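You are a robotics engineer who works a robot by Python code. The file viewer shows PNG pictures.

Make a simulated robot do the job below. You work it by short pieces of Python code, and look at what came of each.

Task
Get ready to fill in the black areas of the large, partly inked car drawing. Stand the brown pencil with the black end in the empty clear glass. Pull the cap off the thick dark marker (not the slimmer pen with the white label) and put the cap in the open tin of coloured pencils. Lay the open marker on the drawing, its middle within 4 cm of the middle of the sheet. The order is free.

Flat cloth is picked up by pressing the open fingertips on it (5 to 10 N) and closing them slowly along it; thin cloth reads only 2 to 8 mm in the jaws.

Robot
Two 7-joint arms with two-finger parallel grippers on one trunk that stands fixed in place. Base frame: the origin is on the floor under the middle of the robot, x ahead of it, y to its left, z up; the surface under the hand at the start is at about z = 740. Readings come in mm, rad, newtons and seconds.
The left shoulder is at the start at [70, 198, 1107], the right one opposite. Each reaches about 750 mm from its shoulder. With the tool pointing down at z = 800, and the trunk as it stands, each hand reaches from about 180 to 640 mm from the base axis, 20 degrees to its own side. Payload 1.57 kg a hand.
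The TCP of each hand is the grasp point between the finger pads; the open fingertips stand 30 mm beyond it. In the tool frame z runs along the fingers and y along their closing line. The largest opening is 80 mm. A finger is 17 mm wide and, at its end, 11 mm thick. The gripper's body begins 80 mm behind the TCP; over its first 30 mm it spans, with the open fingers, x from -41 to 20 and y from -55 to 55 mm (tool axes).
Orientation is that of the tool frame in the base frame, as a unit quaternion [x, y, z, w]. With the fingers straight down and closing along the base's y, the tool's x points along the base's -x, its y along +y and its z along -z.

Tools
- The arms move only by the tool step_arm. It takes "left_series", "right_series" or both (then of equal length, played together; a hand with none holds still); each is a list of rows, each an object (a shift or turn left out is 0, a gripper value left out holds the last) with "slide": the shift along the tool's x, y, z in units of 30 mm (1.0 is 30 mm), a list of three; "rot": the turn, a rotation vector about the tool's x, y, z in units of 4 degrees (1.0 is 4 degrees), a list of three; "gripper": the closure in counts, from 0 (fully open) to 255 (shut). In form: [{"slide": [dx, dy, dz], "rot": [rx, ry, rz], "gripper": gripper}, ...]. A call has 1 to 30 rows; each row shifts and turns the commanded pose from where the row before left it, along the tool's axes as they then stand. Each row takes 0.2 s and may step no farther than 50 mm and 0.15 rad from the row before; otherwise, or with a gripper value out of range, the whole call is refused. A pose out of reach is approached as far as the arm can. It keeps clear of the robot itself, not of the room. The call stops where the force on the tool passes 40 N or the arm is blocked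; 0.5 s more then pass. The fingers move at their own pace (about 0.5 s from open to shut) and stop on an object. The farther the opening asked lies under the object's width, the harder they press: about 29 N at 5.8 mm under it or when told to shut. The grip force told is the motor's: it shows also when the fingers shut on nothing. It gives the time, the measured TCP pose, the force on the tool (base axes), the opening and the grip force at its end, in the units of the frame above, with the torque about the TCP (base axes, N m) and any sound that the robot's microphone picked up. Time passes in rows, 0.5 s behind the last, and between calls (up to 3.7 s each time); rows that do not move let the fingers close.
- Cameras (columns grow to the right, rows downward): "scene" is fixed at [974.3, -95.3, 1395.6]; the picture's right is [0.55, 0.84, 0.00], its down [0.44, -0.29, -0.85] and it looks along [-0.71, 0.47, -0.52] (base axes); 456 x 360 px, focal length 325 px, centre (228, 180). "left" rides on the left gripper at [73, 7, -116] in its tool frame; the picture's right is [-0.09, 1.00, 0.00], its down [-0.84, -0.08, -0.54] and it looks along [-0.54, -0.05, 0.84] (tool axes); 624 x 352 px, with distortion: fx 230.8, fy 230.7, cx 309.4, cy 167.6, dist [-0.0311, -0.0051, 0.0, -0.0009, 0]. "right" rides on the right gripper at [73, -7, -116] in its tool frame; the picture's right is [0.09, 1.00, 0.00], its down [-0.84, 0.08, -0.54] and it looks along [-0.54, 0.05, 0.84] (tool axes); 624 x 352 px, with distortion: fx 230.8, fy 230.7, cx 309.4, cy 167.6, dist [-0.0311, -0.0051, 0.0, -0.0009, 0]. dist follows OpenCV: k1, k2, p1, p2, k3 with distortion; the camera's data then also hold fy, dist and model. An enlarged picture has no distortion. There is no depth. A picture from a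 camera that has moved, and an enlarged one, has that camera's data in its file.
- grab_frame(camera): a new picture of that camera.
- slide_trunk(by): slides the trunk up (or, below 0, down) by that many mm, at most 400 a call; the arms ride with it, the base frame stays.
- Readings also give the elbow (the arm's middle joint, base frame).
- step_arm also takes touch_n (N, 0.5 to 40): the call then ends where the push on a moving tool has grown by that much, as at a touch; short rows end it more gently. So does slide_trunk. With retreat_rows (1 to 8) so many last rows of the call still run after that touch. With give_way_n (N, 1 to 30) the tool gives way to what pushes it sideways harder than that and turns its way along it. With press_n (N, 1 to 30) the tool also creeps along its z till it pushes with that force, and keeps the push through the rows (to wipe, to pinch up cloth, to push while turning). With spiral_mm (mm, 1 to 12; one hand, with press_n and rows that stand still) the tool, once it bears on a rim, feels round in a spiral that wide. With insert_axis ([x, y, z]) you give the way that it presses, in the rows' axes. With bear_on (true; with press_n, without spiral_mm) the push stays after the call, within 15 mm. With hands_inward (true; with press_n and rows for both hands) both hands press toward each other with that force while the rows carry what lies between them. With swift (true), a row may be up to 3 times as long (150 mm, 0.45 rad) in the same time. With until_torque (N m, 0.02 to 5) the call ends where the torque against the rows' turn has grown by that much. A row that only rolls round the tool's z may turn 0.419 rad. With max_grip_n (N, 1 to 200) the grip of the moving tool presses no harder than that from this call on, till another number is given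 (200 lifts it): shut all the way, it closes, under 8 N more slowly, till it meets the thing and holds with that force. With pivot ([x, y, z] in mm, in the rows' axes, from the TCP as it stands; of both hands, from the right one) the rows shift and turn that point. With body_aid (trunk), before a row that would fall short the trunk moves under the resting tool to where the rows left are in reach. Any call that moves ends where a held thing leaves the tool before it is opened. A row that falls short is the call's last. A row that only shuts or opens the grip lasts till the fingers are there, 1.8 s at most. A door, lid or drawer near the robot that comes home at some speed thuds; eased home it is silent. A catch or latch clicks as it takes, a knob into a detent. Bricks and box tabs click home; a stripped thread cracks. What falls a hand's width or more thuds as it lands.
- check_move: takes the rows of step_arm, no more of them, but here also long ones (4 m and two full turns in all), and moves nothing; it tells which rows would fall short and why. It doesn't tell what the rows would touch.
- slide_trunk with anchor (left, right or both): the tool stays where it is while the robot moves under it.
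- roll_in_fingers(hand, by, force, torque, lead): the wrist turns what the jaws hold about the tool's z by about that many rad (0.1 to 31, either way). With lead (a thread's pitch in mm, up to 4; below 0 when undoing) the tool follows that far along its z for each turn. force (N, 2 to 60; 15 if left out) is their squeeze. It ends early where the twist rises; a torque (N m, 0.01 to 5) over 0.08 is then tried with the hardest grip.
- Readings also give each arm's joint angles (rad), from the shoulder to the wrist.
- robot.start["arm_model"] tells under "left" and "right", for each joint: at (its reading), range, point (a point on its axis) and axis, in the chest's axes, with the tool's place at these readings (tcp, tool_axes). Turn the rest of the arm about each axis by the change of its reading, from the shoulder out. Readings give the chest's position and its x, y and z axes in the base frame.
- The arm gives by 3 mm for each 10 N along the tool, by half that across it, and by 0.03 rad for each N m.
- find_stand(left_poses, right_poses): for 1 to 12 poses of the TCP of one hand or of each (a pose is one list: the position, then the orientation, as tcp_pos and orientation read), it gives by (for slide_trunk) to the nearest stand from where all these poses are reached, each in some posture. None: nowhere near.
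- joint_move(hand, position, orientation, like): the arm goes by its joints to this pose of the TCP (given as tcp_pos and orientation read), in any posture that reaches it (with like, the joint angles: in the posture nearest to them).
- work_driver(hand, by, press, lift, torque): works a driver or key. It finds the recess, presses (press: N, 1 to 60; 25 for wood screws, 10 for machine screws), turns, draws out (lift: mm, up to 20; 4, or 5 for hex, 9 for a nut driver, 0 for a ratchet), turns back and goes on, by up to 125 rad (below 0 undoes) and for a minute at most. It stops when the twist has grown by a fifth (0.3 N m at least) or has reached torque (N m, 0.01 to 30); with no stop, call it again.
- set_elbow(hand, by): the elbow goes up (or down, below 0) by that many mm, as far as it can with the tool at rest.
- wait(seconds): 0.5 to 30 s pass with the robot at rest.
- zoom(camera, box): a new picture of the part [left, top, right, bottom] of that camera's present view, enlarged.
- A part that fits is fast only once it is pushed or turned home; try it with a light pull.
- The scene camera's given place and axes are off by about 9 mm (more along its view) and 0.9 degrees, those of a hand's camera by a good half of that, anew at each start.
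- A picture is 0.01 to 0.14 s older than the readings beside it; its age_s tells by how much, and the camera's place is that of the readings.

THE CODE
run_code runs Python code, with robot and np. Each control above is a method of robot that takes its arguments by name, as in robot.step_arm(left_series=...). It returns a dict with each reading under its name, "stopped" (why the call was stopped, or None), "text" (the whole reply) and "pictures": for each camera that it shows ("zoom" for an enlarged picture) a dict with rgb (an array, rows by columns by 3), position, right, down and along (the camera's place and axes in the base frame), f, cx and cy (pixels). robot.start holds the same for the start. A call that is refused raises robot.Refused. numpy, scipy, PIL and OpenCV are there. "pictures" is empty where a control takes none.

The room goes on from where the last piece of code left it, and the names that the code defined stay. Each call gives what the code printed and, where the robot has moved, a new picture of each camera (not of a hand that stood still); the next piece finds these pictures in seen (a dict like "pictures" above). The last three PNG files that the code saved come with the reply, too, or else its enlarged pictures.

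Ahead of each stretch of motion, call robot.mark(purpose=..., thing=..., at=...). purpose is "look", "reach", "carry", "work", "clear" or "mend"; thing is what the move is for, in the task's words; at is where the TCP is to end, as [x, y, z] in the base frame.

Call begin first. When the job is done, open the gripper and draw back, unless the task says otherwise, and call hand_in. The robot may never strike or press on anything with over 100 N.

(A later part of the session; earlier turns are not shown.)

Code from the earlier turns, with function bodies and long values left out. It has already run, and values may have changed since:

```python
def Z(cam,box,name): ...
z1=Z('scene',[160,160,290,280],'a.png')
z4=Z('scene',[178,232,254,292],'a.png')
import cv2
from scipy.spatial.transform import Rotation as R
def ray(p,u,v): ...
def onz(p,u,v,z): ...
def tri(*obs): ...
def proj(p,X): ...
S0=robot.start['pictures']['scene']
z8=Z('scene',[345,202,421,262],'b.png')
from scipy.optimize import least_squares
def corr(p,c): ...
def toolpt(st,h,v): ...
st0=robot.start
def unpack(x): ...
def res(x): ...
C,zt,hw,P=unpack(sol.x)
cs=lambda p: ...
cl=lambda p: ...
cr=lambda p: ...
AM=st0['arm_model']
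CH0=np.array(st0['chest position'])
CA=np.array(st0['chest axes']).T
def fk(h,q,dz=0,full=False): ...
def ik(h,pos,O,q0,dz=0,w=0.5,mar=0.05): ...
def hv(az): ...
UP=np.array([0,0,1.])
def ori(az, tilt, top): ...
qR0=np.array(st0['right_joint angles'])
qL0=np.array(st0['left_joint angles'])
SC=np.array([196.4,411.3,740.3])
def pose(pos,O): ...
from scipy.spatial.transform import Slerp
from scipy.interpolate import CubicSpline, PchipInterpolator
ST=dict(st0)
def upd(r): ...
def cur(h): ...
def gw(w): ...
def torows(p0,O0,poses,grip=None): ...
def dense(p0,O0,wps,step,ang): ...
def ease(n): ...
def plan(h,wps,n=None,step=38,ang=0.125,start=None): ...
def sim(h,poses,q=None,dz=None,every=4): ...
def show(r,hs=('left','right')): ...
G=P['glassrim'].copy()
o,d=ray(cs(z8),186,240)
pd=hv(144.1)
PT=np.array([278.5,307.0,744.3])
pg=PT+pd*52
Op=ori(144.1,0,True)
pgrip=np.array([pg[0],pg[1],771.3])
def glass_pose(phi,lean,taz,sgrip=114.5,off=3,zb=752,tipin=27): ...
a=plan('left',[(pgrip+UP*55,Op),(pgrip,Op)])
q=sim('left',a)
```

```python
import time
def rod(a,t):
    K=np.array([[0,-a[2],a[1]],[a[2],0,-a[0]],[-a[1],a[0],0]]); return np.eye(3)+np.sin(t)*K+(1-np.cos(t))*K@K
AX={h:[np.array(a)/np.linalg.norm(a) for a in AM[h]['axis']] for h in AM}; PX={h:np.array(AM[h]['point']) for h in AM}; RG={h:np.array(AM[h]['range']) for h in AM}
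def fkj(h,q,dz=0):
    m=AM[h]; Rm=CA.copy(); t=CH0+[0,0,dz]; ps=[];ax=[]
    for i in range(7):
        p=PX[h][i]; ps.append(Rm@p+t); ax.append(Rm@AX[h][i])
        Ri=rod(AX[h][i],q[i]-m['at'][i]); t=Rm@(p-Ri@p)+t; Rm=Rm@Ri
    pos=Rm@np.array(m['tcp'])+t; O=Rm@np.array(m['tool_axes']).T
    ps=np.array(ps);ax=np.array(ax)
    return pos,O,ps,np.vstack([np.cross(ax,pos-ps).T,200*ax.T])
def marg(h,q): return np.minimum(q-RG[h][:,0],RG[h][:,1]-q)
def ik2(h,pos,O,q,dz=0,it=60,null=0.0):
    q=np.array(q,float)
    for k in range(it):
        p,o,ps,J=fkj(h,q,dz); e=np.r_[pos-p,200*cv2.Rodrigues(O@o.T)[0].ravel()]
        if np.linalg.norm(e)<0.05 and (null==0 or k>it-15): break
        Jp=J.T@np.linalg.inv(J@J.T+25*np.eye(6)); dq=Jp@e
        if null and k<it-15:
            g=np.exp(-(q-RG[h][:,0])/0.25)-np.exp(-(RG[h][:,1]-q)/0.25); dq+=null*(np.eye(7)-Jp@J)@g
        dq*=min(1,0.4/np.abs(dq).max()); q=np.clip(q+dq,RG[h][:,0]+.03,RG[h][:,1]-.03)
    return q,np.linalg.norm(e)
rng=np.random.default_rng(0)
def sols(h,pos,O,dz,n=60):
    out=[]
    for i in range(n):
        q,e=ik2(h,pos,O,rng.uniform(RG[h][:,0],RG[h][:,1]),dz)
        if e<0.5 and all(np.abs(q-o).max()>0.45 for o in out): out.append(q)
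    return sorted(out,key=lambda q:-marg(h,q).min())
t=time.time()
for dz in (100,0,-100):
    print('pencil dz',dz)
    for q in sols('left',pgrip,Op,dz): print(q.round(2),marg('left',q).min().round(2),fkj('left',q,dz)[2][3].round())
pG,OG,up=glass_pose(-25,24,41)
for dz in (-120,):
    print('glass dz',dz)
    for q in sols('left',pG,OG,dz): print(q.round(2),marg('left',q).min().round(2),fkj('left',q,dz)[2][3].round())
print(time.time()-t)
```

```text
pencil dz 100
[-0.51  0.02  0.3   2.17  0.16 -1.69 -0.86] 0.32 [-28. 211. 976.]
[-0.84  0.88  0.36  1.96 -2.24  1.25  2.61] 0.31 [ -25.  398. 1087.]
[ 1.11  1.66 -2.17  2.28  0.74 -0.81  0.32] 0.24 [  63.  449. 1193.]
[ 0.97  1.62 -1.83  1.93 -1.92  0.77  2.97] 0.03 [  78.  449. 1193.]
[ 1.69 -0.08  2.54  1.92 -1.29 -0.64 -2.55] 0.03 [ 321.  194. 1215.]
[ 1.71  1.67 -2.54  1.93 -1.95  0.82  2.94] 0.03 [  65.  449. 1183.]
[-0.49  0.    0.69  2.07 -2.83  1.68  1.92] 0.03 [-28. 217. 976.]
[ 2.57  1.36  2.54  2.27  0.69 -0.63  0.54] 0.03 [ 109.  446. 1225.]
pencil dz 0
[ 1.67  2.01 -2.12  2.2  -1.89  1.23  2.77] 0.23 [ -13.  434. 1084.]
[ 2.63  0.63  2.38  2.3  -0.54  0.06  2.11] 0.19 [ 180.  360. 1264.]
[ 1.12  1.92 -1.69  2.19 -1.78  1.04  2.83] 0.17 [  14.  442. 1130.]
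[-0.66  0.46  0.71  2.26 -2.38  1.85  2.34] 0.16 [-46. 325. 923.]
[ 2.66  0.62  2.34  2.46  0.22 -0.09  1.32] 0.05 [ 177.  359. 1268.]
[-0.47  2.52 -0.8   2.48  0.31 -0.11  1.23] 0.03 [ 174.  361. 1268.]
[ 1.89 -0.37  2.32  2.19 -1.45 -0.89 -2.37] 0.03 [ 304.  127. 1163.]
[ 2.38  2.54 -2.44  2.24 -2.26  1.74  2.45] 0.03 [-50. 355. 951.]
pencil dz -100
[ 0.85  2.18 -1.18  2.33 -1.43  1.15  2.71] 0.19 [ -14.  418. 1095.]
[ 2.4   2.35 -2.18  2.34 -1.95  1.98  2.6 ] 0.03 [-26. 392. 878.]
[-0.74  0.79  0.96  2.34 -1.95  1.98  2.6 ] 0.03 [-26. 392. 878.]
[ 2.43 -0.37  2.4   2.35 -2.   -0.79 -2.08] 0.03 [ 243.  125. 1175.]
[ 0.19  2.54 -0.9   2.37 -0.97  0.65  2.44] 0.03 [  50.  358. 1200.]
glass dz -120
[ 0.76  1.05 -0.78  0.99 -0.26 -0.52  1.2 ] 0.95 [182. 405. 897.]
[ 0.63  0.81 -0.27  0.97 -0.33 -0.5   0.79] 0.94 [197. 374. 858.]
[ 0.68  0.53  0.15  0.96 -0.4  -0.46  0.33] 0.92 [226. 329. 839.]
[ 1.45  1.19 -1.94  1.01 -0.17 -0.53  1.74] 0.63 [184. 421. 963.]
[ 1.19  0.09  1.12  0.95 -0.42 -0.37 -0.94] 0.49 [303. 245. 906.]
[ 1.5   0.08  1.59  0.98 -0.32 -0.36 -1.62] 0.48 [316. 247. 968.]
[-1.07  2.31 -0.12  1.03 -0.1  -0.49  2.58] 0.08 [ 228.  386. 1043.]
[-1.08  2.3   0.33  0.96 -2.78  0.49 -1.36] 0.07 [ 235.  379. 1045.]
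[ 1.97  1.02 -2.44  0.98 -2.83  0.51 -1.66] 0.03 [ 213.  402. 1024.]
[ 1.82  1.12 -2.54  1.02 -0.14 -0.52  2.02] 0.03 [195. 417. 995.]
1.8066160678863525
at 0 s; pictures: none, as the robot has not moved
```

```python
def lowtcp(pt,O,zlow):
    # TCP so that the fingertip's lowest corner is at height zlow and the contact chord at pt's height is centred on pt
    cs_=[np.array([sx*8.3,0,30]) for sx in (-1,1)]; c=min(cs_,key=lambda c:(O@c)[2])
    tcp=np.array([pt[0],pt[1],zlow])-O@c
    d=np.cross(O[:,1],UP); d/=np.linalg.norm(d)
    ins=[s for s in np.arange(-30,30,0.1) if (lambda v:abs(v[0])<=8.3 and v[2]<=30)(O.T@(pt+s*d-tcp))]
    return tcp-d*np.mean(ins),len(ins)*0.1
pg=PT+pd*48
for tilt in (20,25,30):
    O=ori(144.1,tilt,True); p,ch=lowtcp(pg,O,741.2); print('tilt',tilt,p,ch,O.T@(pg-p))
    for q in sols('left',p,O,0,80):
        if q[5]<0 and marg('left',q).min()>0.1:
            q1,e=ik2('left',p-O[:,2]*60,O,q,0)
            path=np.array([fkj('left',qL0+(q1-qL0)*u)[0] for u in np.linspace(0,1,9)])
            dev=np.linalg.norm(path-np.linspace(path[0],path[-1],9),axis=1).max()
            print(q.round(2),marg('left',q).min().round(2),fkj('left',q,0)[2][3].round(),'pre',q1.round(2),round(e,1),round(dev))
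```

```text
tilt 20 [244.609 331.533 772.23 ] 9.700000000000001 [-3.763 -0.    28.352]
tilt 25 [245.901 330.598 771.897] 8.1 [-4.633  0.    28.289]
[-0.89  1.73  0.26  2.4   1.31 -1.48  0.36] 0.11 [ 124.  444. 1116.] pre [-0.76  1.77  0.37  2.44  1.52 -1.62  0.36] 0.0 48
tilt 30 [247.404 329.51  771.331] 7.1000000000000005 [-5.191 -0.    28.215]
[ 0.63  1.42 -1.2   2.34  1.24 -1.76  0.33] 0.18 [ 116.  441. 1061.] pre [ 0.75  1.36 -1.1   2.36  1.41 -1.94  0.38] 0.0 39
[ 1.54  1.41 -2.14  2.34  1.32 -1.64  0.37] 0.17 [ 133.  441. 1090.] pre [ 1.65  1.36 -2.03  2.36  1.51 -1.78  0.39] 0.0 39
[-1.01  1.9   0.36  2.34  1.43 -1.45  0.4 ] 0.14 [ 161.  431. 1133.] pre [-0.9   1.95  0.48  2.36  1.63 -1.57  0.39] 0.0 52
at 0 s; pictures: none, as the robot has not moved
```

```python
TP=28; pg=PT+pd*44; Op=ori(144.1,TP,True); pgrip,ch=lowtcp(pg,Op,741.0); cp=Op.T@(pg-pgrip); print(pgrip,ch,cp)
ppre=pgrip+UP*42-pd*18
qpre,e=ik2('left',ppre,Op,[1.3,1.5,-1.8,2.35,1.45,-1.7,0.37]); print(qpre,e,marg('left',qpre).min(),fkj('left',qpre)[2][3])
qg,e=ik2('left',pgrip,Op,qpre); print(qg,e)
for u in np.linspace(0,1,9):
    p,O,ps,J=fkj('left',qL0+(qpre-qL0)*u); print(p.round(),O[:,2],ps[3].round(),ps[5].round())
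def glass_pose(phi,lean,taz,cp,ax,sgrip=122.5,off=3,zb=752):
    # cp: grip point, ax: direction to the black end, both in the tool frame
    up=hv(phi)*np.sin(np.radians(lean))+UP*np.cos(np.radians(lean))
    bot=np.array([G[0],G[1],zb])-off*hv(phi)
    n=hv(taz)-UP*(hv(taz)@up)/up[2]; n/=np.linalg.norm(n)
    nt=np.array([0,0,1.])-ax*ax[2]; nt/=np.linalg.norm(nt)
    O=np.array([-up,np.cross(n,-up),n]).T@np.array([ax,np.cross(nt,ax),nt])
    return bot+up*sgrip-O@cp,O,up
axp=Op.T@pd
for phi,taz in ((-49,41),(-49,28),(-70,28),(131,41),(131,54),(150,54),(221,41)):
    pG,OG,up=glass_pose(phi,22,taz,cp,axp)
    qa,ea=ik2('left',pG+UP*150,OG,[1.0,1.1,-1.3,1.0,-0.2,-0.3,1.4],0)
    print(phi,taz,pG.round(),OG[:,2],round(np.degrees(R.from_matrix(Op.T@OG).magnitude())),qa.round(2),round(ea,1),fkj('left',qa,-150)[2][3].round())
```

```text
[250.153 327.52  771.385] 8.0 [-4.764  0.    28.143]
[ 1.347  1.437 -1.758  2.391  1.419 -1.775  0.367] 0.008254276725237784 0.12252771855909383 [ 127.818  442.344 1088.442]
[ 1.256  1.444 -1.844  2.353  1.28  -1.655  0.351] 0.039276591485477234
[ 258.  398. 1092.] [ 0.001  0.001 -1.   ] [ -25.  406. 1212.] [ 257.  398. 1302.]
[ 263.  405. 1049.] [-0.065 -0.027 -0.997] [ -12.  420. 1192.] [ 277.  411. 1259.]
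[ 269.  404. 1006.] [-0.136 -0.04  -0.99 ] [   4.  432. 1172.] [ 297.  413. 1214.]
[273. 397. 965.] [-0.206 -0.033 -0.978] [  22.  441. 1153.] [ 316.  404. 1170.]
[275. 384. 927.] [-0.271 -0.007 -0.963] [  41.  446. 1135.] [ 332.  385. 1129.]
[276. 367. 892.] [-0.325  0.04  -0.945] [  62.  449. 1120.] [ 344.  359. 1091.]
[274. 350. 862.] [-0.364  0.106 -0.925] [  84.  449. 1107.] [ 351.  327. 1056.]
[270. 332. 836.] [-0.383  0.185 -0.905] [ 106.  447. 1096.] [ 351.  293. 1026.]
[265. 317. 813.] [-0.38   0.275 -0.883] [ 128.  442. 1088.] [344. 259. 999.]
-49 41 [606. 608. 874.] [ 0.551  0.712 -0.435] 102 [ 1.45  1.13 -1.54  1.16  0.47 -0.97  0.93] 0.0 [201. 413. 942.]
-49 28 [603. 613. 876.] [ 0.661  0.546 -0.515] 93 [ 1.56  1.23 -1.61  1.21  0.75 -0.8   0.6 ] 0.0 [179. 425. 955.]
-70 28 [588. 604. 872.] [ 0.718  0.579 -0.386] 100 [ 1.38  1.37 -1.53  1.39  0.43 -0.72  0.92] 0.0 [147. 437. 943.]
131 41 [546. 678. 874.] [ 0.782  0.447 -0.435] 125 [ 1.29  1.48 -1.33  1.25  0.98 -0.49  1.08] 0.0 [120. 445. 949.]
131 54 [550. 674. 876.] [ 0.632  0.579 -0.515] 131 [ 1.3   1.36 -1.27  1.21  0.78 -0.78  1.33] 0.0 [148. 437. 944.]
150 54 [541. 662. 873.] [ 0.671  0.626 -0.398] 134 [ 1.06  1.48 -1.18  1.38  0.48 -0.68  1.66] 0.0 [118. 445. 942.]
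221 41 [543. 614. 864.] [ 0.751  0.652 -0.105] 128 [ 0.65  1.54 -1.02  1.48 -0.31 -0.68  2.05] 0.0 [101. 447. 940.]
at 0 s; pictures: none, as the robot has not moved
```

```python
fl=lambda v:[float(a) for a in v]
robot.mark(purpose='reach',thing='brown pencil with the black end',at=fl(pgrip))
r=upd(robot.joint_move(hand='left',position=fl(ppre),orientation=fl(R.from_matrix(Op).as_quat()),like=fl(qpre)))
show(r); print(r['text'])
L1=robot.grab_frame(camera='left')['pictures']['left']
zl=Z('left',[200,40,440,260],'a.png')
zs=Z('scene',[185,170,275,240],'b.png')
for n in ('ptip','pring'): print(n,proj(cl(zl),P[n]))
print('grip',proj(cl(zl),pg))
for sy in (-1,1):
  for sx in (-1,1): print(sx,sy,proj(cs(zs),toolpt(ST,'left',[sx*hw,sy*40,30])))
```

```text
stopped: None t 2.9 chest z 1106.7
left [265.2, 316.8, 813.5] [0.3, 0.923, 0.073, -0.229] F [-0.2, -0.1, -0.9] T [0.04, -0.02, 0.03] w 80.0 0.0 q [1.255, 1.445, -1.662, 2.402, 1.415, -1.785, 0.368] el [122.5, 442.4, 1085.7]
right [330.0, 23.6, 1121.1] [0.0, 1.0, -0.001, -0.002] F [-0.9, 0.6, 0.7] T [0.0, -0.03, -0.02] w 80.1 0.1 q [2.218, 0.346, -1.379, 1.826, 2.279, -1.772, 1.614] el [260.9, -257.1, 1258.1]
t: 2.9
left_tcp_pos: [265.2, 316.8, 813.5]
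left_orientation: [0.3, 0.923, 0.073, -0.229]
left_wrist_force: [-0.2, -0.1, -0.9]
left_torque: [0.04, -0.02, 0.03]
left_width: 80.0
left_grasp_force: 0.0
left_joint angles: [1.255, 1.445, -1.662, 2.402, 1.415, -1.785, 0.368]
left_elbow: [122.5, 442.4, 1085.7]
right_tcp_pos: [330.0, 23.6, 1121.1]
right_orientation: [0.0, 1.0, -0.001, -0.002]
right_wrist_force: [-0.9, 0.6, 0.7]
right_torque: [0.0, -0.03, -0.02]
right_width: 80.1
right_grasp_force: 0.1
right_joint angles: [2.218, 0.346, -1.379, 1.826, 2.279, -1.772, 1.614]
right_elbow: [260.9, -257.1, 1258.1]
trunk travel left (down, up): [-680.0, 260.0]
chest position: [2.3, 1.1, 1106.7]
chest axes: [[1.0, 0.0, -0.0019], [0.0, 1.0, -0.001], [0.0019, 0.001, 1.0]]
a.png (350, 624, 3) {'position': array([261.3, 329.8, 950.8]), 'right': array([ 0.649,  0.759, -0.047]), 'down': array([ 0.759, -0.644,  0.09 ]), 'along': array([ 0.038, -0.094, -0.995]), 'f': 359.4, 'cx': 294.3, 'cy': 203.5, 'age_s': 0.043}
b.png (360, 456, 3) {'position': array([ 974.3,  -95.3, 1395.6]), 'right': array([0.547, 0.837, 0.   ]), 'down': array([ 0.439, -0.287, -0.851]), 'along': array([-0.713,  0.465, -0.525]), 'f': 1645.5, 'cx': 217.9, 'cy': 53.3, 'age_s': 0.043}
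ptip [304.921 221.936]
pring [283.435 -51.531]
grip [299.171 147.861]
-1 -1 [103.498 220.315]
1 -1 [105.628 196.985]
-1 1 [231.435 224.318]
1 1 [232.529 200.871]
at 3 s; pictures: scene, left, a.png, b.png
```

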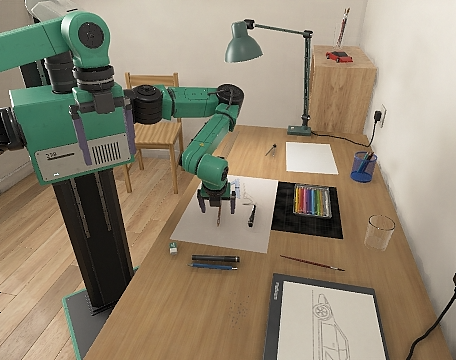

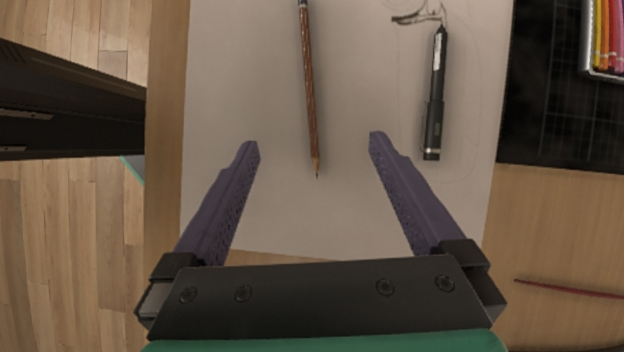

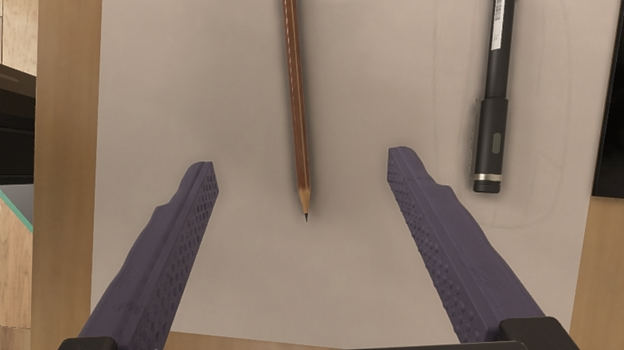

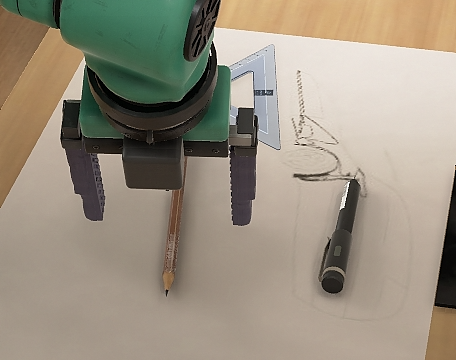

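```python
print(onz(cl(zl),306.5,221,744.3),onz(cl(zl),289,0,744.3))
def go(left=None,right=None,gl=None,gr=None,n=None,step=38,ang=0.125,check=False,**kw):
    W={h:w for h,w in (('left',left),('right',right)) if w}
    if n is None: n=max(int(np.ceil(dense(*cur(h),w,step,ang)[0]+1.6)) for h,w in W.items())
    a={h+'_series':torows(*cur(h),plan(h,w,n,step,ang),gl if h=='left' else gr) for h,w in W.items()}
    if check: print(n,robot.check_move(**a)['text']); return
    r=upd(robot.step_arm(**a,**kw)); show(r,list(W)); return r
def lowz(h):
    return min(toolpt(ST,h,[sx*8.3,sy*(ST[h+'_width']/2+k),30])[2] for sx in (-1,1) for sy in (-1,1) for k in (0,9))
pgrip2=pgrip+Op[:,1]*0.8
go(left=[(pgrip2+UP*5,Op)],gl=gw(24),n=4); print(lowz('left'))
go(left=[(pgrip2-UP*3,Op)],n=8,touch_n=2.5); print(lowz('left'))
zl=Z('left',[250,70,380,200],'a.png')
```

```text
[278.63  308.111 744.3  ] [175.745 382.279 744.3  ]
stopped: None t 4.1 chest z 1106.7
left [250.6, 326.9, 776.9] [0.298, 0.923, 0.074, -0.23] F [0.1, 0.9, 0.0] T [0.0, -0.01, -0.01] w 23.9 0.1 q [1.161, 1.459, -1.728, 2.374, 1.285, -1.682, 0.354] el [118.6, 443.6, 1080.8]
{"left joints allow a turn about the tool's z of": [3.316, -2.618]}
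746.5021561211039
stopped: stopped in row 7 (left hand): the force on the tool changed by as much as was asked; the commanded pose now lies on the row's line, as far along as the tool got t 5.9 chest z 1106.7
left [250.8, 329.1, 772.1] [0.298, 0.923, 0.074, -0.23] F [0.0, -0.5, -1.2] T [0.03, 0.02, -0.02] w 23.9 0.1 q [1.15, 1.454, -1.735, 2.358, 1.271, -1.669, 0.347] el [120.1, 442.9, 1082.2]
{"left joints allow a turn about the tool's z of": [3.316, -2.618], 'stopped in row 7 (left hand)': "the force on the tool changed by as much as was asked; the commanded pose now lies on the row's line, as far along as the tool got"}
741.7021561211039
a.png (350, 624, 3) {'position': array([247.1, 341.6, 907.5]), 'right': array([ 0.65 ,  0.759, -0.043]), 'down': array([ 0.759, -0.646,  0.086]), 'along': array([ 0.037, -0.089, -0.995]), 'f': 616.2, 'cx': 296.3, 'cy': 263.0, 'age_s': 0.019}
at 6 s; pictures: scene, left, a.png
```

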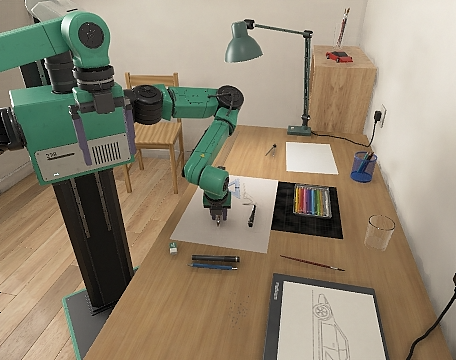

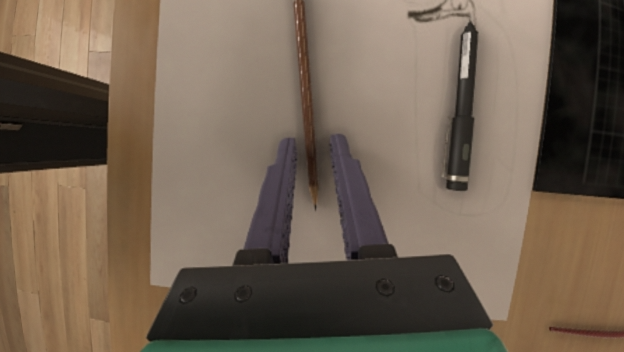

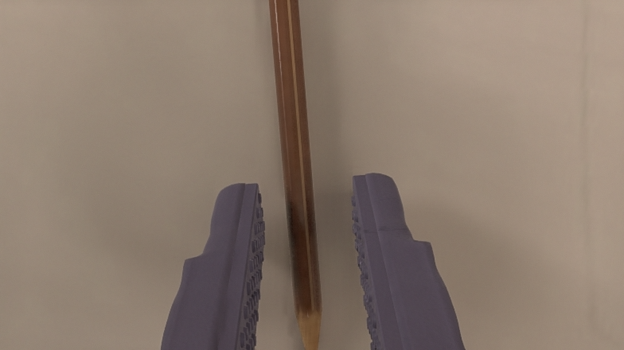

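```python
r=upd(robot.step_arm(left_series=[dict(gripper=255)],max_grip_n=16)); show(r,['left'])
pP,OP=cur('left'); print(lowz('left'))
zl=Z('left',[250,70,380,200],'a.png')
pG,OG,up=glass_pose(-55,22,30,cp,axp)
Omid=Slerp([0,1],R.from_matrix(np.array([Op,OG])))(0.05).as_matrix()
wp=[(pP+UP*45+[14,6,0],Omid),(pG+UP*150,OG)]
go(left=wp,check=True)
sim('left',plan('left',wp),every=2)
```

```text
stopped: None t 7.2 chest z 1106.7
left [252.0, 330.5, 771.1] [0.298, 0.923, 0.075, -0.231] F [0.2, 0.4, 0.3] T [0.0, 0.01, -0.01] w 7.1 23.6 q [1.15, 1.452, -1.733, 2.354, 1.272, -1.67, 0.346] el [120.1, 442.9, 1082.2]
{'left_mean force': [0.11, 0.13, 0.39], 'right_mean force': [0.14, 0.0, -0.02], "left joints allow a turn about the tool's z of": [3.316, -2.618]}
740.7189934371559
a.png (350, 624, 3) {'position': array([247.8, 340.8, 907.1]), 'right': array([ 0.649,  0.759, -0.044]), 'down': array([ 0.76 , -0.645,  0.083]), 'along': array([ 0.034, -0.087, -0.996]), 'f': 616.2, 'cx': 296.3, 'cy': 263.0, 'age_s': 0.031}
16 every row is in reach
0 [256. 332. 786.] [ 1.18  1.48 -1.71  2.37  1.29 -1.69  0.34] 0.0 [ 115.  445. 1084.]
2 [279. 343. 838.] [ 1.48  1.6  -1.81  2.46  1.33 -1.74  0.37] 1.0 [  90.  449. 1099.]
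3 [295. 353. 862.] [ 2.31  1.68 -2.52  2.46  1.29 -1.81  0.36] 5.2 [  78.  449. 1084.]
4 [313. 365. 886.] [ 2.41  1.74 -2.52  2.46  1.24 -1.85  0.36] 5.9 [  69.  447. 1073.]
5 [332. 378. 908.] [ 2.5   1.8  -2.52  2.46  1.17 -1.87  0.35] 2.9 [  63.  445. 1060.]
6 [353. 394. 929.] [ 2.53  1.83 -2.47  2.44  1.1  -1.85  0.35] 0.0 [  61.  444. 1057.]
8 [401. 433. 967.] [ 2.57  1.8  -2.44  2.32  1.   -1.72  0.36] 0.0 [  67.  446. 1063.]
10 [456. 480. 997.] [ 2.59  1.71 -2.47  2.12  0.89 -1.48  0.43] 0.0 [  80.  448. 1081.]
12 [ 520.  537. 1017.] [ 2.5   1.52 -2.52  1.83  0.8  -1.13  0.61] 0.0 [ 105.  447. 1116.]
14 [ 584.  595. 1025.] [ 2.24  1.26 -2.51  1.42  0.74 -0.74  0.91] 0.0 [ 155.  432. 1146.]
15 [ 600.  609. 1025.] [ 2.16  1.19 -2.5   1.3   0.73 -0.65  0.99] 0.0 [ 172.  424. 1148.]
at 7 s; pictures: scene, left, a.png
```

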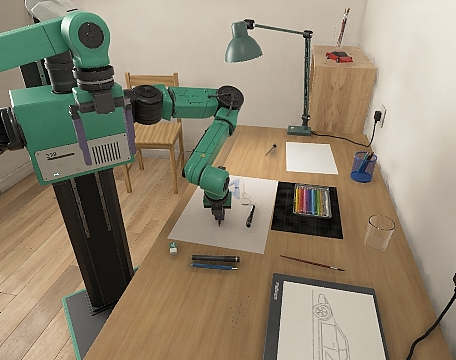

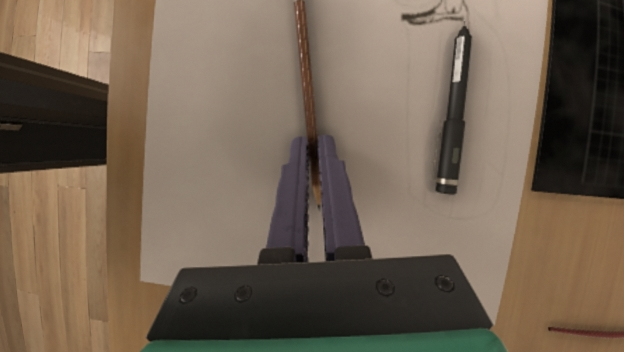

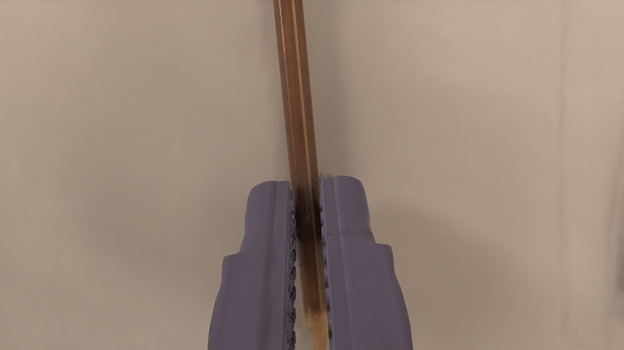

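```python
wp=[(pP+UP*45+[26,14,0],Omid),(pG+UP*150,OG)]
ends=np.array([p+O@(cp+axp*122.5) for p,O in plan('left',wp)]); print(ends.round())
assert ends[1:,2].min()>760
go(left=wp,check=True)
robot.mark(purpose='carry',thing='brown pencil with the black end, into the clear glass',at=fl(pG))
r=go(left=wp)
zs=Z('scene',[335,110,456,260],'a.png')
zl=Z('left',[170,0,450,220],'b.png')
zr=Z('right',[480,150,624,352],'c.png')
for nm,v in (('end',cp+axp*122.5),('tip',cp-axp*44)):
    X=toolpt(ST,'left',v); print(nm,X,proj(cs(zs),X),proj(cl(zl),X),proj(cr(zr),X))
print('rim',proj(cl(zl),G))
```

```text
[[152. 410. 756.]
 [167. 416. 777.]
 [188. 425. 791.]
 [211. 435. 803.]
 [236. 446. 815.]
 [263. 458. 827.]
 [293. 473. 838.]
 [324. 489. 849.]
 [356. 507. 859.]
 [391. 527. 869.]
 [427. 549. 878.]
 [465. 572. 885.]
 [504. 598. 892.]
 [545. 627. 898.]
 [578. 651. 901.]
 [595. 663. 902.]]
16 every row is in reach
stopped: None t 11.2 chest z 1105.9
left [596.9, 608.3, 1026.4] [-0.121, 0.847, 0.282, 0.433] F [-0.2, -0.3, 0.1] T [-0.02, 0.04, -0.03] w 7.1 23.1 q [1.41, 1.281, -1.454, 1.306, 0.593, -0.829, 0.714] el [167.1, 428.7, 1093.7]
{"left joints allow a turn about the tool's z of": [3.84, -2.443]}
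a.png (360, 456, 3) {'position': array([ 974.3,  -95.3, 1395.6]), 'right': array([0.547, 0.837, 0.   ]), 'down': array([ 0.439, -0.287, -0.851]), 'along': array([-0.713,  0.465, -0.525]), 'f': 779.4, 'cx': -91.2, 'cy': 168.0, 'age_s': 0.037}
b.png (350, 624, 3) {'position': array([ 474.5,  550.3, 1024.8]), 'right': array([-0.39 ,  0.805,  0.447]), 'down': array([ 0.173, -0.413,  0.894]), 'along': array([0.905, 0.426, 0.022]), 'f': 355.8, 'cx': 310.3, 'cy': 268.0, 'age_s': 0.037}
c.png (350, 624, 3) {'position': array([ 257.4,   17.2, 1239.9]), 'right': array([-0.093,  0.996, -0.004]), 'down': array([0.837, 0.08 , 0.541]), 'along': array([ 0.539,  0.047, -0.841]), 'f': 318.7, 'cx': -84.7, 'cy': 27.0, 'age_s': 0.039}
end [592.376 662.3   903.555] [293.272 210.858] [294.43  -29.348] [314.853 130.244]
tip [ 627.851  610.952 1057.916] [333.612 111.823] [323.709 336.2  ] [389.792 254.584]
rim [ 206.899 -186.204]
at 11 s; pictures: scene, left, a.png, b.png, c.png
```

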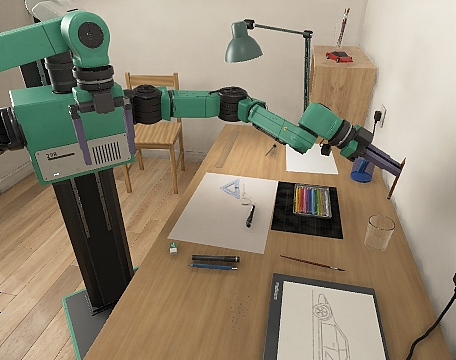

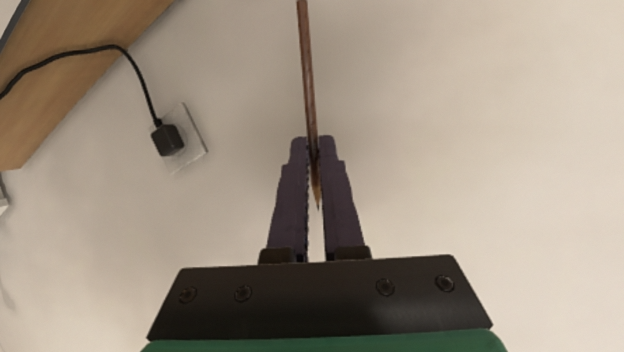

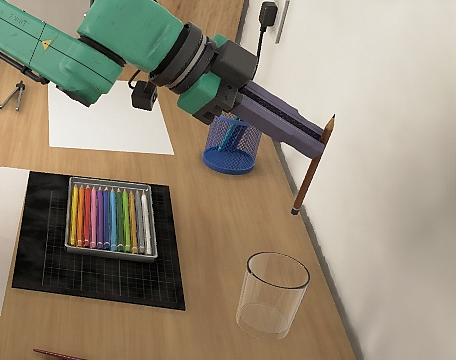

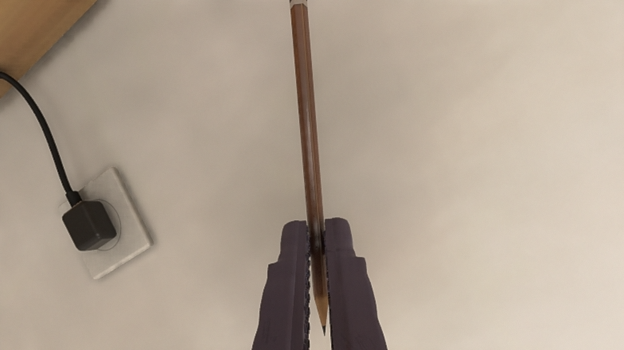

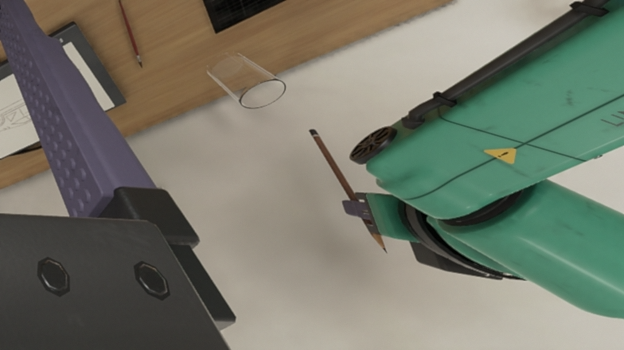

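```python
E,e1=tri((cs(zs),294,213),(cr(zr),312,130)); T,e2=tri((cs(zs),335,113),(cr(zr),386,253)); Gr,e3=tri((cs(zs),278,270.5),(cr(zr),262.5,93.5))
print(E,e1,T,e2,Gr,e3,G)
u=(T-E)/np.linalg.norm(T-E); print(u,np.linalg.norm(T-E))
Eb=E.copy();Eb[2]=751; atrim=Eb+u*(G[2]-751)/u[2]; print('bottom off',Eb-G,'at rim',atrim-G,np.linalg.norm(atrim-G))
print('inner r',[np.linalg.norm(onz(cs(z8),*uv,G[2])-G) for uv in [(147,111),(297,140),(200,80),(245,166)]])
```

```text
[594.21  661.492 901.754] [0.2, 0.2] [ 629.331  611.119 1056.35 ] [0.8, 0.8] [596.244 660.378 821.407] [0.2, 0.2] [596.515 660.633 821.302]
[ 0.211 -0.303  0.929] 166.34562326835027
bottom off [ -2.306   0.859 -70.302] at rim [ 13.666 -22.048   0.   ] 25.93946088007438
inner r [np.float64(33.067750158390965), np.float64(32.615503730322224), np.float64(35.17771053609617), np.float64(30.272493812124285)]
at 11 s; pictures: none, as the robot has not moved
```

```python
r=upd(robot.slide_trunk(by=-146)); show(r)
zs=Z('scene',[350,185,426,255],'a.png')
zr=Z('right',[500,190,624,352],'b.png')
for nm,v in (('end',cp+axp*122.5),('tip',cp-axp*44)):
    X=toolpt(ST,'left',v); print(nm,X,proj(cs(zs),X),proj(cr(zr),X))
print(proj(cs(zs),[G[0],G[1],750]))
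```

```text
stopped: None t 13.5 chest z 959.9
left [597.5, 609.1, 880.9] [-0.119, 0.848, 0.281, 0.434] F [-0.5, -0.1, 0.0] T [-0.02, -0.01, 0.05] w 7.1 23.2 q [1.428, 1.285, -1.477, 1.307, 0.595, -0.826, 0.721] el [165.2, 426.2, 949.3]
right [329.5, 22.3, 975.2] [0.0, 1.0, -0.001, -0.002] F [0.2, -0.4, -1.3] T [0.03, -0.03, -0.03] w 80.1 0.1 q [2.218, 0.347, -1.374, 1.826, 2.281, -1.775, 1.616] el [260.1, -255.6, 1111.0]
a.png (360, 456, 3) {'position': array([ 974.3,  -95.3, 1395.6]), 'right': array([0.547, 0.837, 0.   ]), 'down': array([ 0.439, -0.287, -0.851]), 'along': array([-0.713,  0.465, -0.525]), 'f': 1670.2, 'cx': -594.9, 'cy': -25.7, 'age_s': 0.021}
b.png (350, 624, 3) {'position': array([ 257.2,   16. , 1093.6]), 'right': array([-0.093,  0.996, -0.001]), 'down': array([0.837, 0.079, 0.541]), 'along': array([ 0.539,  0.049, -0.841]), 'f': 383.3, 'cx': -183.1, 'cy': -38.4, 'age_s': 0.022}
end [593.242 663.087 758.04 ] [167.952 277.302] [296.942  86.223]
tip [628.466 611.604 912.413] [236.561 116.679] [387.279 235.412]
[167.023 292.794]
at 14 s; pictures: scene, right, left, a.png, b.png
```

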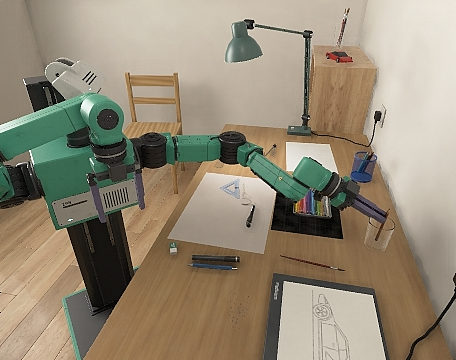

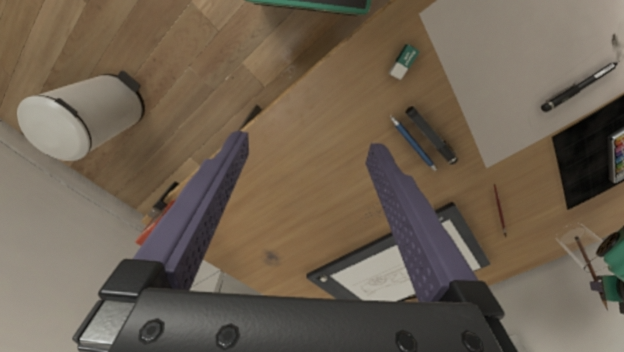

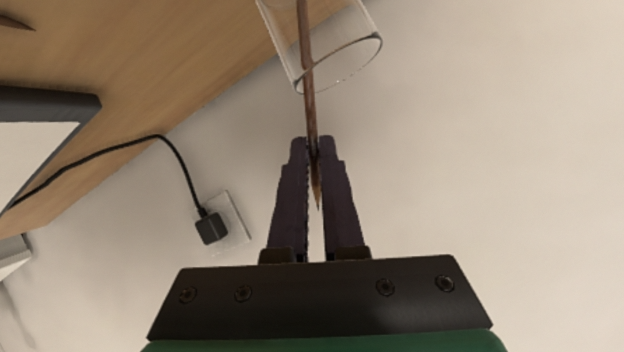

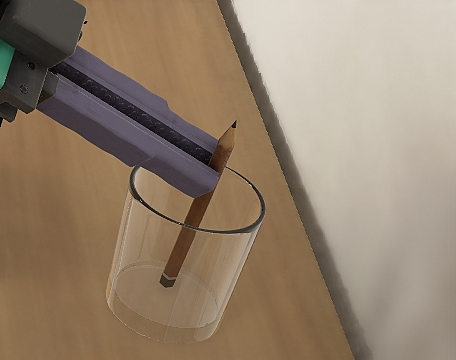

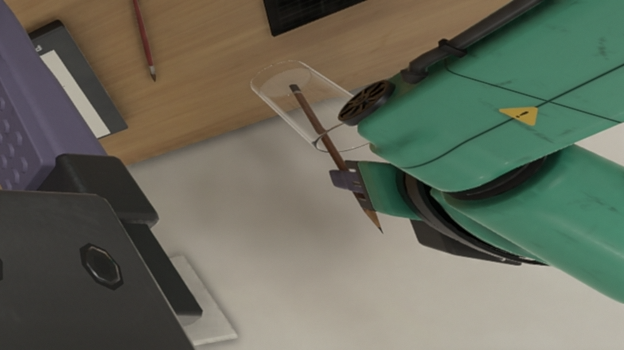

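```python
r=upd(robot.step_arm(left_series=[dict(slide=fl(axp*3/30)),dict(slide=[0,0,0]),dict(gripper=gw(16)),dict(gripper=gw(26)),dict(gripper=gw(40))])); show(r,['left'])
zs=Z('scene',[350,185,426,255],'a.png')
zm=Z('right',[370,95,480,180],'b.png')
zl=Z('left',[220,0,420,220],'c.png')
```

```text
stopped: None t 15.1 chest z 959.9
left [597.7, 609.6, 877.2] [-0.12, 0.849, 0.281, 0.431] F [0.4, -0.3, -0.5] T [0.0, -0.05, -0.01] w 39.9 0.1 q [1.422, 1.285, -1.477, 1.307, 0.597, -0.824, 0.723] el [165.2, 428.5, 946.8]
{'left_mean force': [0.18, -0.06, -0.15], 'right_mean force': [-0.05, -0.04, 0.21], "left joints allow a turn about the tool's z of": [3.84, -2.443]}
a.png (360, 456, 3) {'position': array([ 974.3,  -95.3, 1395.6]), 'right': array([0.547, 0.837, 0.   ]), 'down': array([ 0.439, -0.287, -0.851]), 'along': array([-0.713,  0.465, -0.525]), 'f': 1670.2, 'cx': -594.9, 'cy': -25.7, 'age_s': 0.037}
b.png (350, 624, 3) {'position': array([ 257.6,   16.1, 1093.2]), 'right': array([-0.093,  0.996, -0.001]), 'down': array([0.838, 0.079, 0.541]), 'along': array([ 0.538,  0.049, -0.841]), 'f': 927.3, 'cx': -162.0, 'cy': 299.2, 'age_s': 0.038}
c.png (350, 624, 3) {'position': array([474.1, 549.8, 875.2]), 'right': array([-0.389,  0.807,  0.445]), 'down': array([ 0.175, -0.41 ,  0.895]), 'along': array([0.904, 0.426, 0.018]), 'f': 358.0, 'cx': 294.3, 'cy': 267.9, 'age_s': 0.037}
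at 15 s; pictures: scene, left, a.png, b.png, c.png
```

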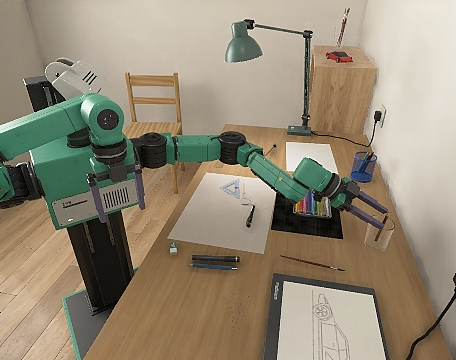

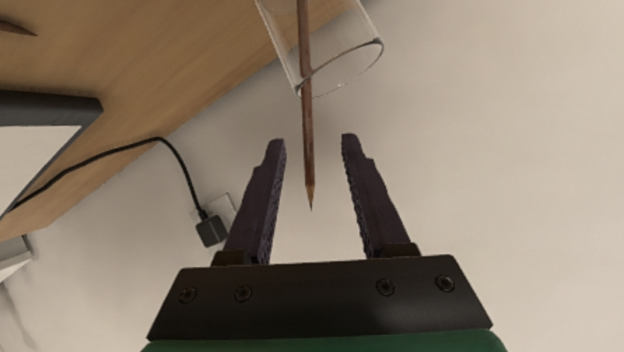

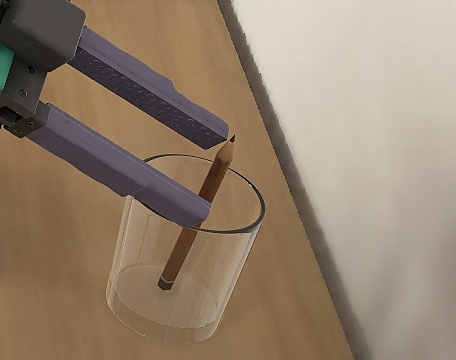

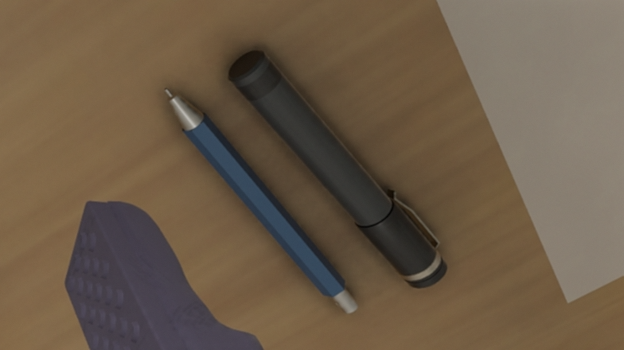

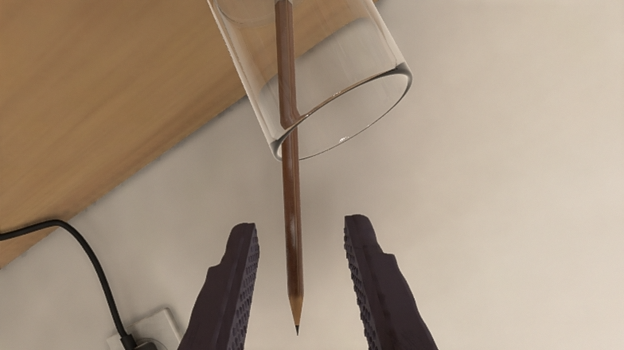

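```python
print('tail',tri((cs(z4),84,152),(cr(zm),246,66)),onz(cr(zm),246,66,748))
print('seam',tri((cs(z4),276,162),(cr(zm),374,209)))
print('capend',tri((cs(z4),368,165),(cr(zm),428,272)))
MT=onz(cr(zm),246,66,748); MS=onz(cr(zm),374,209,748.6); ME=onz(cr(zm),428,272,748.7)
md=(ME-MT);md[2]=0;md/=np.linalg.norm(md); maz=np.degrees(np.arctan2(md[1],md[0])); mn=np.cross(UP,md)
print(MT,MS,ME,maz,(MS-MT)@md,(ME-MT)@md)
for uv in [(166,91),(192,123),(338,293)]:
    X=onz(cr(zm),*uv,745); print('blue',(X-MT)@md,(X-MT)@mn)
for uv in [(391,191),(438,244),(415,214)]:
    X=onz(cr(zm),*uv,748.5); print('clip',(X-MT)@md,(X-MT)@mn)
print('eraser',onz(cs(z1),72,262,750))
TM=47; mg=MT+md*30; Om=ori(maz,TM,False); mgrip,ch=lowtcp(mg,Om,741.3); cm=Om.T@(mg-mgrip); axm=Om.T@md; print(mgrip,ch,cm,axm)
mpre=mgrip+UP*40-md*25
PAZ=72; Opull=ori(PAZ,TM,False); gpull=np.array([385,265,815.]); rpull=gpull-Opull@cm
Ocap=ori(PAZ,0,False); capc=gpull+hv(PAZ)*82; lcap=capc+UP*25
pL,OL=cur('left')
lw=[(pL-OL[:,2]*50,OL),(lcap+UP*45+hv(PAZ)*80,Ocap)]
go(left=lw,right=[(mpre,Om)],check=True)
ql=sim('left',plan('left',lw)); 
Otin=ori(135,0,False); TINC=np.array([338,658,751.]); ltin=TINC+hv(315)*20+hv(225)*8+UP*34
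l2=plan('left',[(lcap,Ocap),(lcap+hv(PAZ)*60,Ocap),(ltin+UP*40,Otin),(ltin,Otin)],start=lw[-1]); sim('left',l2,ql)
print('right'); qr=sim('right',plan('right',[(mpre,Om)]))
LAZ=97; Olay=ori(LAZ,TM,False); glay=SC+UP*7.8-34*hv(LAZ)+[3,0,0]; rlay=glay-Olay@cm
r2=plan('right',[(mgrip,Om),(rpull,Opull),(rlay+UP*30,Olay),(rlay,Olay)],start=(mpre,Om)); sim('right',r2,qr,every=2)
print(robot.check_move(right_series=torows(*cur('right'),[(mpre,Om),(mgrip,Om),(rpull,Opull),(rlay+UP*30,Olay),(rlay,Olay)]),left_series=torows(*cur('left'),[lw[1],lw[1],(lcap,Ocap),(ltin+UP*40,Otin),(ltin,Otin)]))['text'])
```

```text
tail (array([354.223, 176.625, 748.102]), [0.3, 0.3]) [354.231 176.373 748.   ]
seam (array([407.299, 248.907, 746.43 ]), [0.4, 0.4])
capend (array([433.223, 282.872, 747.573]), [0.4, 0.4])
[354.231 176.373 748.   ] [406.273 246.914 748.6  ] [432.553 281.424 748.7  ] 53.29304682154766 87.65977095832297 131.0340914621448
blue -12.497075614013497 -25.711178590278784
blue 5.308568825657109 -26.805360427346496
blue 115.6230598426325 -31.15523843347736
clip 85.5269390759165 9.230213189733242
clip 121.8269374838994 9.616853018133765
clip 102.04819559617845 10.372298817029192
eraser [289.741 148.724 750.   ]
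[362.7   187.733 767.83 ] 13.4 [ 3.707  0.    25.102] [-0.682 -0.     0.731]
15 every row is in reach
0 [587. 601. 886.] [ 1.43  1.32 -1.47  1.38  0.6  -0.86  0.73] 0.0 [158. 434. 951.]
4 [519. 533. 901.] [ 1.52  1.43 -1.39  1.77  0.81 -1.38  0.9 ] 0.0 [131. 442. 962.]
8 [466. 473. 898.] [ 1.61  1.38 -1.29  1.83  1.17 -1.8   1.2 ] 0.0 [144. 439. 971.]
12 [437. 428. 889.] [ 1.73  1.32 -1.33  1.71  1.55 -1.96  1.54] 0.0 [155. 434. 981.]
14 [435. 419. 885.] [ 1.79  1.3  -1.39  1.64  1.66 -1.96  1.62] 0.0 [159. 432. 985.]
0 [427. 394. 874.] [ 1.77  1.34 -1.4   1.77  1.7  -1.92  1.71] 0.0 [151. 436. 982.]
4 [429. 401. 840.] [ 1.72  1.38 -1.44  1.79  1.66 -1.83  1.69] 0.0 [143. 438. 975.]
8 [395. 537. 838.] [ 1.72  1.47 -1.45  1.44  1.55 -1.84  1.71] 0.0 [123. 444. 972.]
12 [350. 632. 829.] [ 1.73  1.43 -1.46  1.03  1.45 -1.82  1.81] 0.0 [131. 442. 973.]
15 [346. 638. 785.] [ 1.64  1.47 -1.51  1.05  1.51 -1.68  1.93] 0.0 [123. 444. 965.]
right
0 [330.  28. 968.] [ 2.2   0.34 -1.38  1.85  2.24 -1.74  1.6 ] 0.0 [ 265. -257. 1109.]
4 [337.  81. 907.] [ 2.11  0.35 -1.47  2.17  1.83 -1.39  1.51] 0.0 [ 278. -258. 1088.]
8 [344. 137. 843.] [ 1.97  0.31 -1.75  2.34  1.14 -1.08  1.51] 0.0 [ 299. -248. 1051.]
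11 [348. 168. 808.] [ 1.82  0.27 -1.92  2.3   0.67 -0.95  1.51] 0.0 [ 313. -239. 1012.]
0 [353. 173. 789.] [ 1.77  0.24 -1.96  2.25  0.6  -0.94  1.53] 0.0 [ 316. -232.  999.]
2 [371. 208. 787.] [ 1.78  0.15 -1.96  2.07  0.69 -0.77  1.38] 0.0 [ 318. -211. 1001.]
4 [379. 256. 835.] [ 1.92  0.04 -1.87  1.87  1.17 -0.54  0.91] 0.0 [ 309. -181. 1038.]
6 [319. 307. 829.] [ 1.91 -0.14 -1.83  1.79  1.22 -0.52  0.85] 0.0 [ 302. -136. 1034.]
8 [232. 350. 814.] [ 1.88 -0.35 -1.8   1.74  1.16 -0.52  0.89] 0.0 [ 288.  -88. 1023.]
9 [208. 361. 803.] [ 1.48 -0.35 -1.67  1.72  1.04 -0.78  0.61] 5.1 [294. -86. 937.]
10 [205. 362. 786.] [ 1.37 -0.35 -1.67  1.7   1.   -0.8   0.53] 5.4 [290. -86. 912.]
11 [205. 362. 768.] [ 1.26 -0.35 -1.68  1.68  0.93 -0.83  0.49] 4.8 [284. -86. 889.]
every row is in reach
at 15 s; pictures: scene
```

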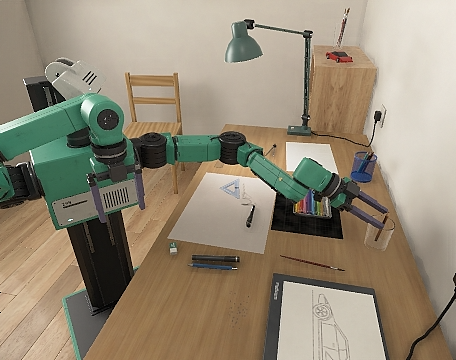

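```python
TM=48; mg=MT+md*28; Om=ori(maz,TM,False); mgrip,ch=lowtcp(mg,Om,741.0); cm=Om.T@(mg-mgrip); axm=Om.T@md; print(mgrip,ch,cm,axm)
mpre=mgrip+UP*30-md*12+mn*1.2
Opull=ori(PAZ,TM,False); gpull=np.array([380,262,800.]); rpull=gpull-Opull@cm
capc=gpull+hv(PAZ)*82; lcap=capc+UP*25
lw=[(pL-OL[:,2]*55,OL),(lcap+UP*35+hv(PAZ)*25,Ocap)]
for p,O in plan('left',lw)[:7]:
    print([(round(np.linalg.norm((p+O@np.array([8,s*25,30])-G)[:2])),round((p+O@np.array([8,s*25,30]))[2])) for s in (-1,1)],(OL.T@(p+O[:,2]*30-pL)).round())
go(left=lw,right=[(mpre,Om)],check=True)
robot.mark(purpose='reach',thing='thick dark marker',at=fl(mgrip))
r=go(left=lw,right=[(mpre,Om)],gr=gw(22))
zr=Z('right',[230,20,400,200],'a.png')
zs=Z('scene',[170,222,256,292],'b.png')
for n,X in (('tail',MT),('seam',MS),('end',ME),('bluetip',P['bluetip'])): print(n,proj(cr(zr),X))
```

```text
[361.379 185.961 767.242] 14.100000000000001 [ 3.566  0.    24.796] [-0.669 -0.     0.743]
[(65, 856), (22, 875)] [-1.  1. 14.]
[(79, 871), (46, 890)] [ -2.   2. -16.]
[(102, 873), (75, 890)] [  9.  -6. -41.]
[(127, 872), (104, 886)] [ 22. -14. -65.]
[(152, 871), (134, 883)] [ 34. -22. -88.]
[(178, 870), (163, 879)] [  47.  -31. -110.]
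[(203, 869), (191, 876)] [  59.  -41. -132.]
15 every row is in reach
stopped: None t 19.3 chest z 959.6
left [413.9, 361.5, 859.1] [-0.589, 0.808, 0.001, 0.002] F [-0.6, -0.5, -0.4] T [0.03, 0.0, 0.0] w 39.9 0.1 q [1.52, 1.382, -1.145, 1.957, 1.7, -1.922, 1.855] el [143.4, 436.8, 971.5]
right [352.0, 176.2, 799.6] [-0.41, 0.815, 0.184, 0.365] F [0.0, 0.1, -1.0] T [-0.01, -0.01, -0.01] w 22.0 0.0 q [1.826, 0.232, -1.963, 2.26, 0.606, -0.918, 1.566] el [312.3, -233.3, 1015.2]
{"left joints allow a turn about the tool's z of": [4.712, -1.047], "right joints allow a turn about the tool's z of": [2.618, -4.014]}
a.png (350, 624, 3) {'position': array([277.9,  65.1, 823.4]), 'right': array([-0.836,  0.544, -0.067]), 'down': array([0.032, 0.17 , 0.985]), 'along': array([ 0.547,  0.822, -0.159]), 'f': 440.5, 'cx': 300.5, 'cy': 287.9, 'age_s': 0.022}
b.png (360, 456, 3) {'position': array([ 974.3,  -95.3, 1395.6]), 'right': array([0.547, 0.837, 0.   ]), 'down': array([ 0.439, -0.287, -0.851]), 'along': array([-0.713,  0.465, -0.525]), 'f': 1670.2, 'cx': 305.1, 'cy': -216.0, 'age_s': 0.021}
tail [306.45  137.465]
seam [292.902 224.418]
end [288.397 246.045]
bluetip [221.316  99.092]
at 19 s; pictures: scene, right, left, a.png, b.png
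```

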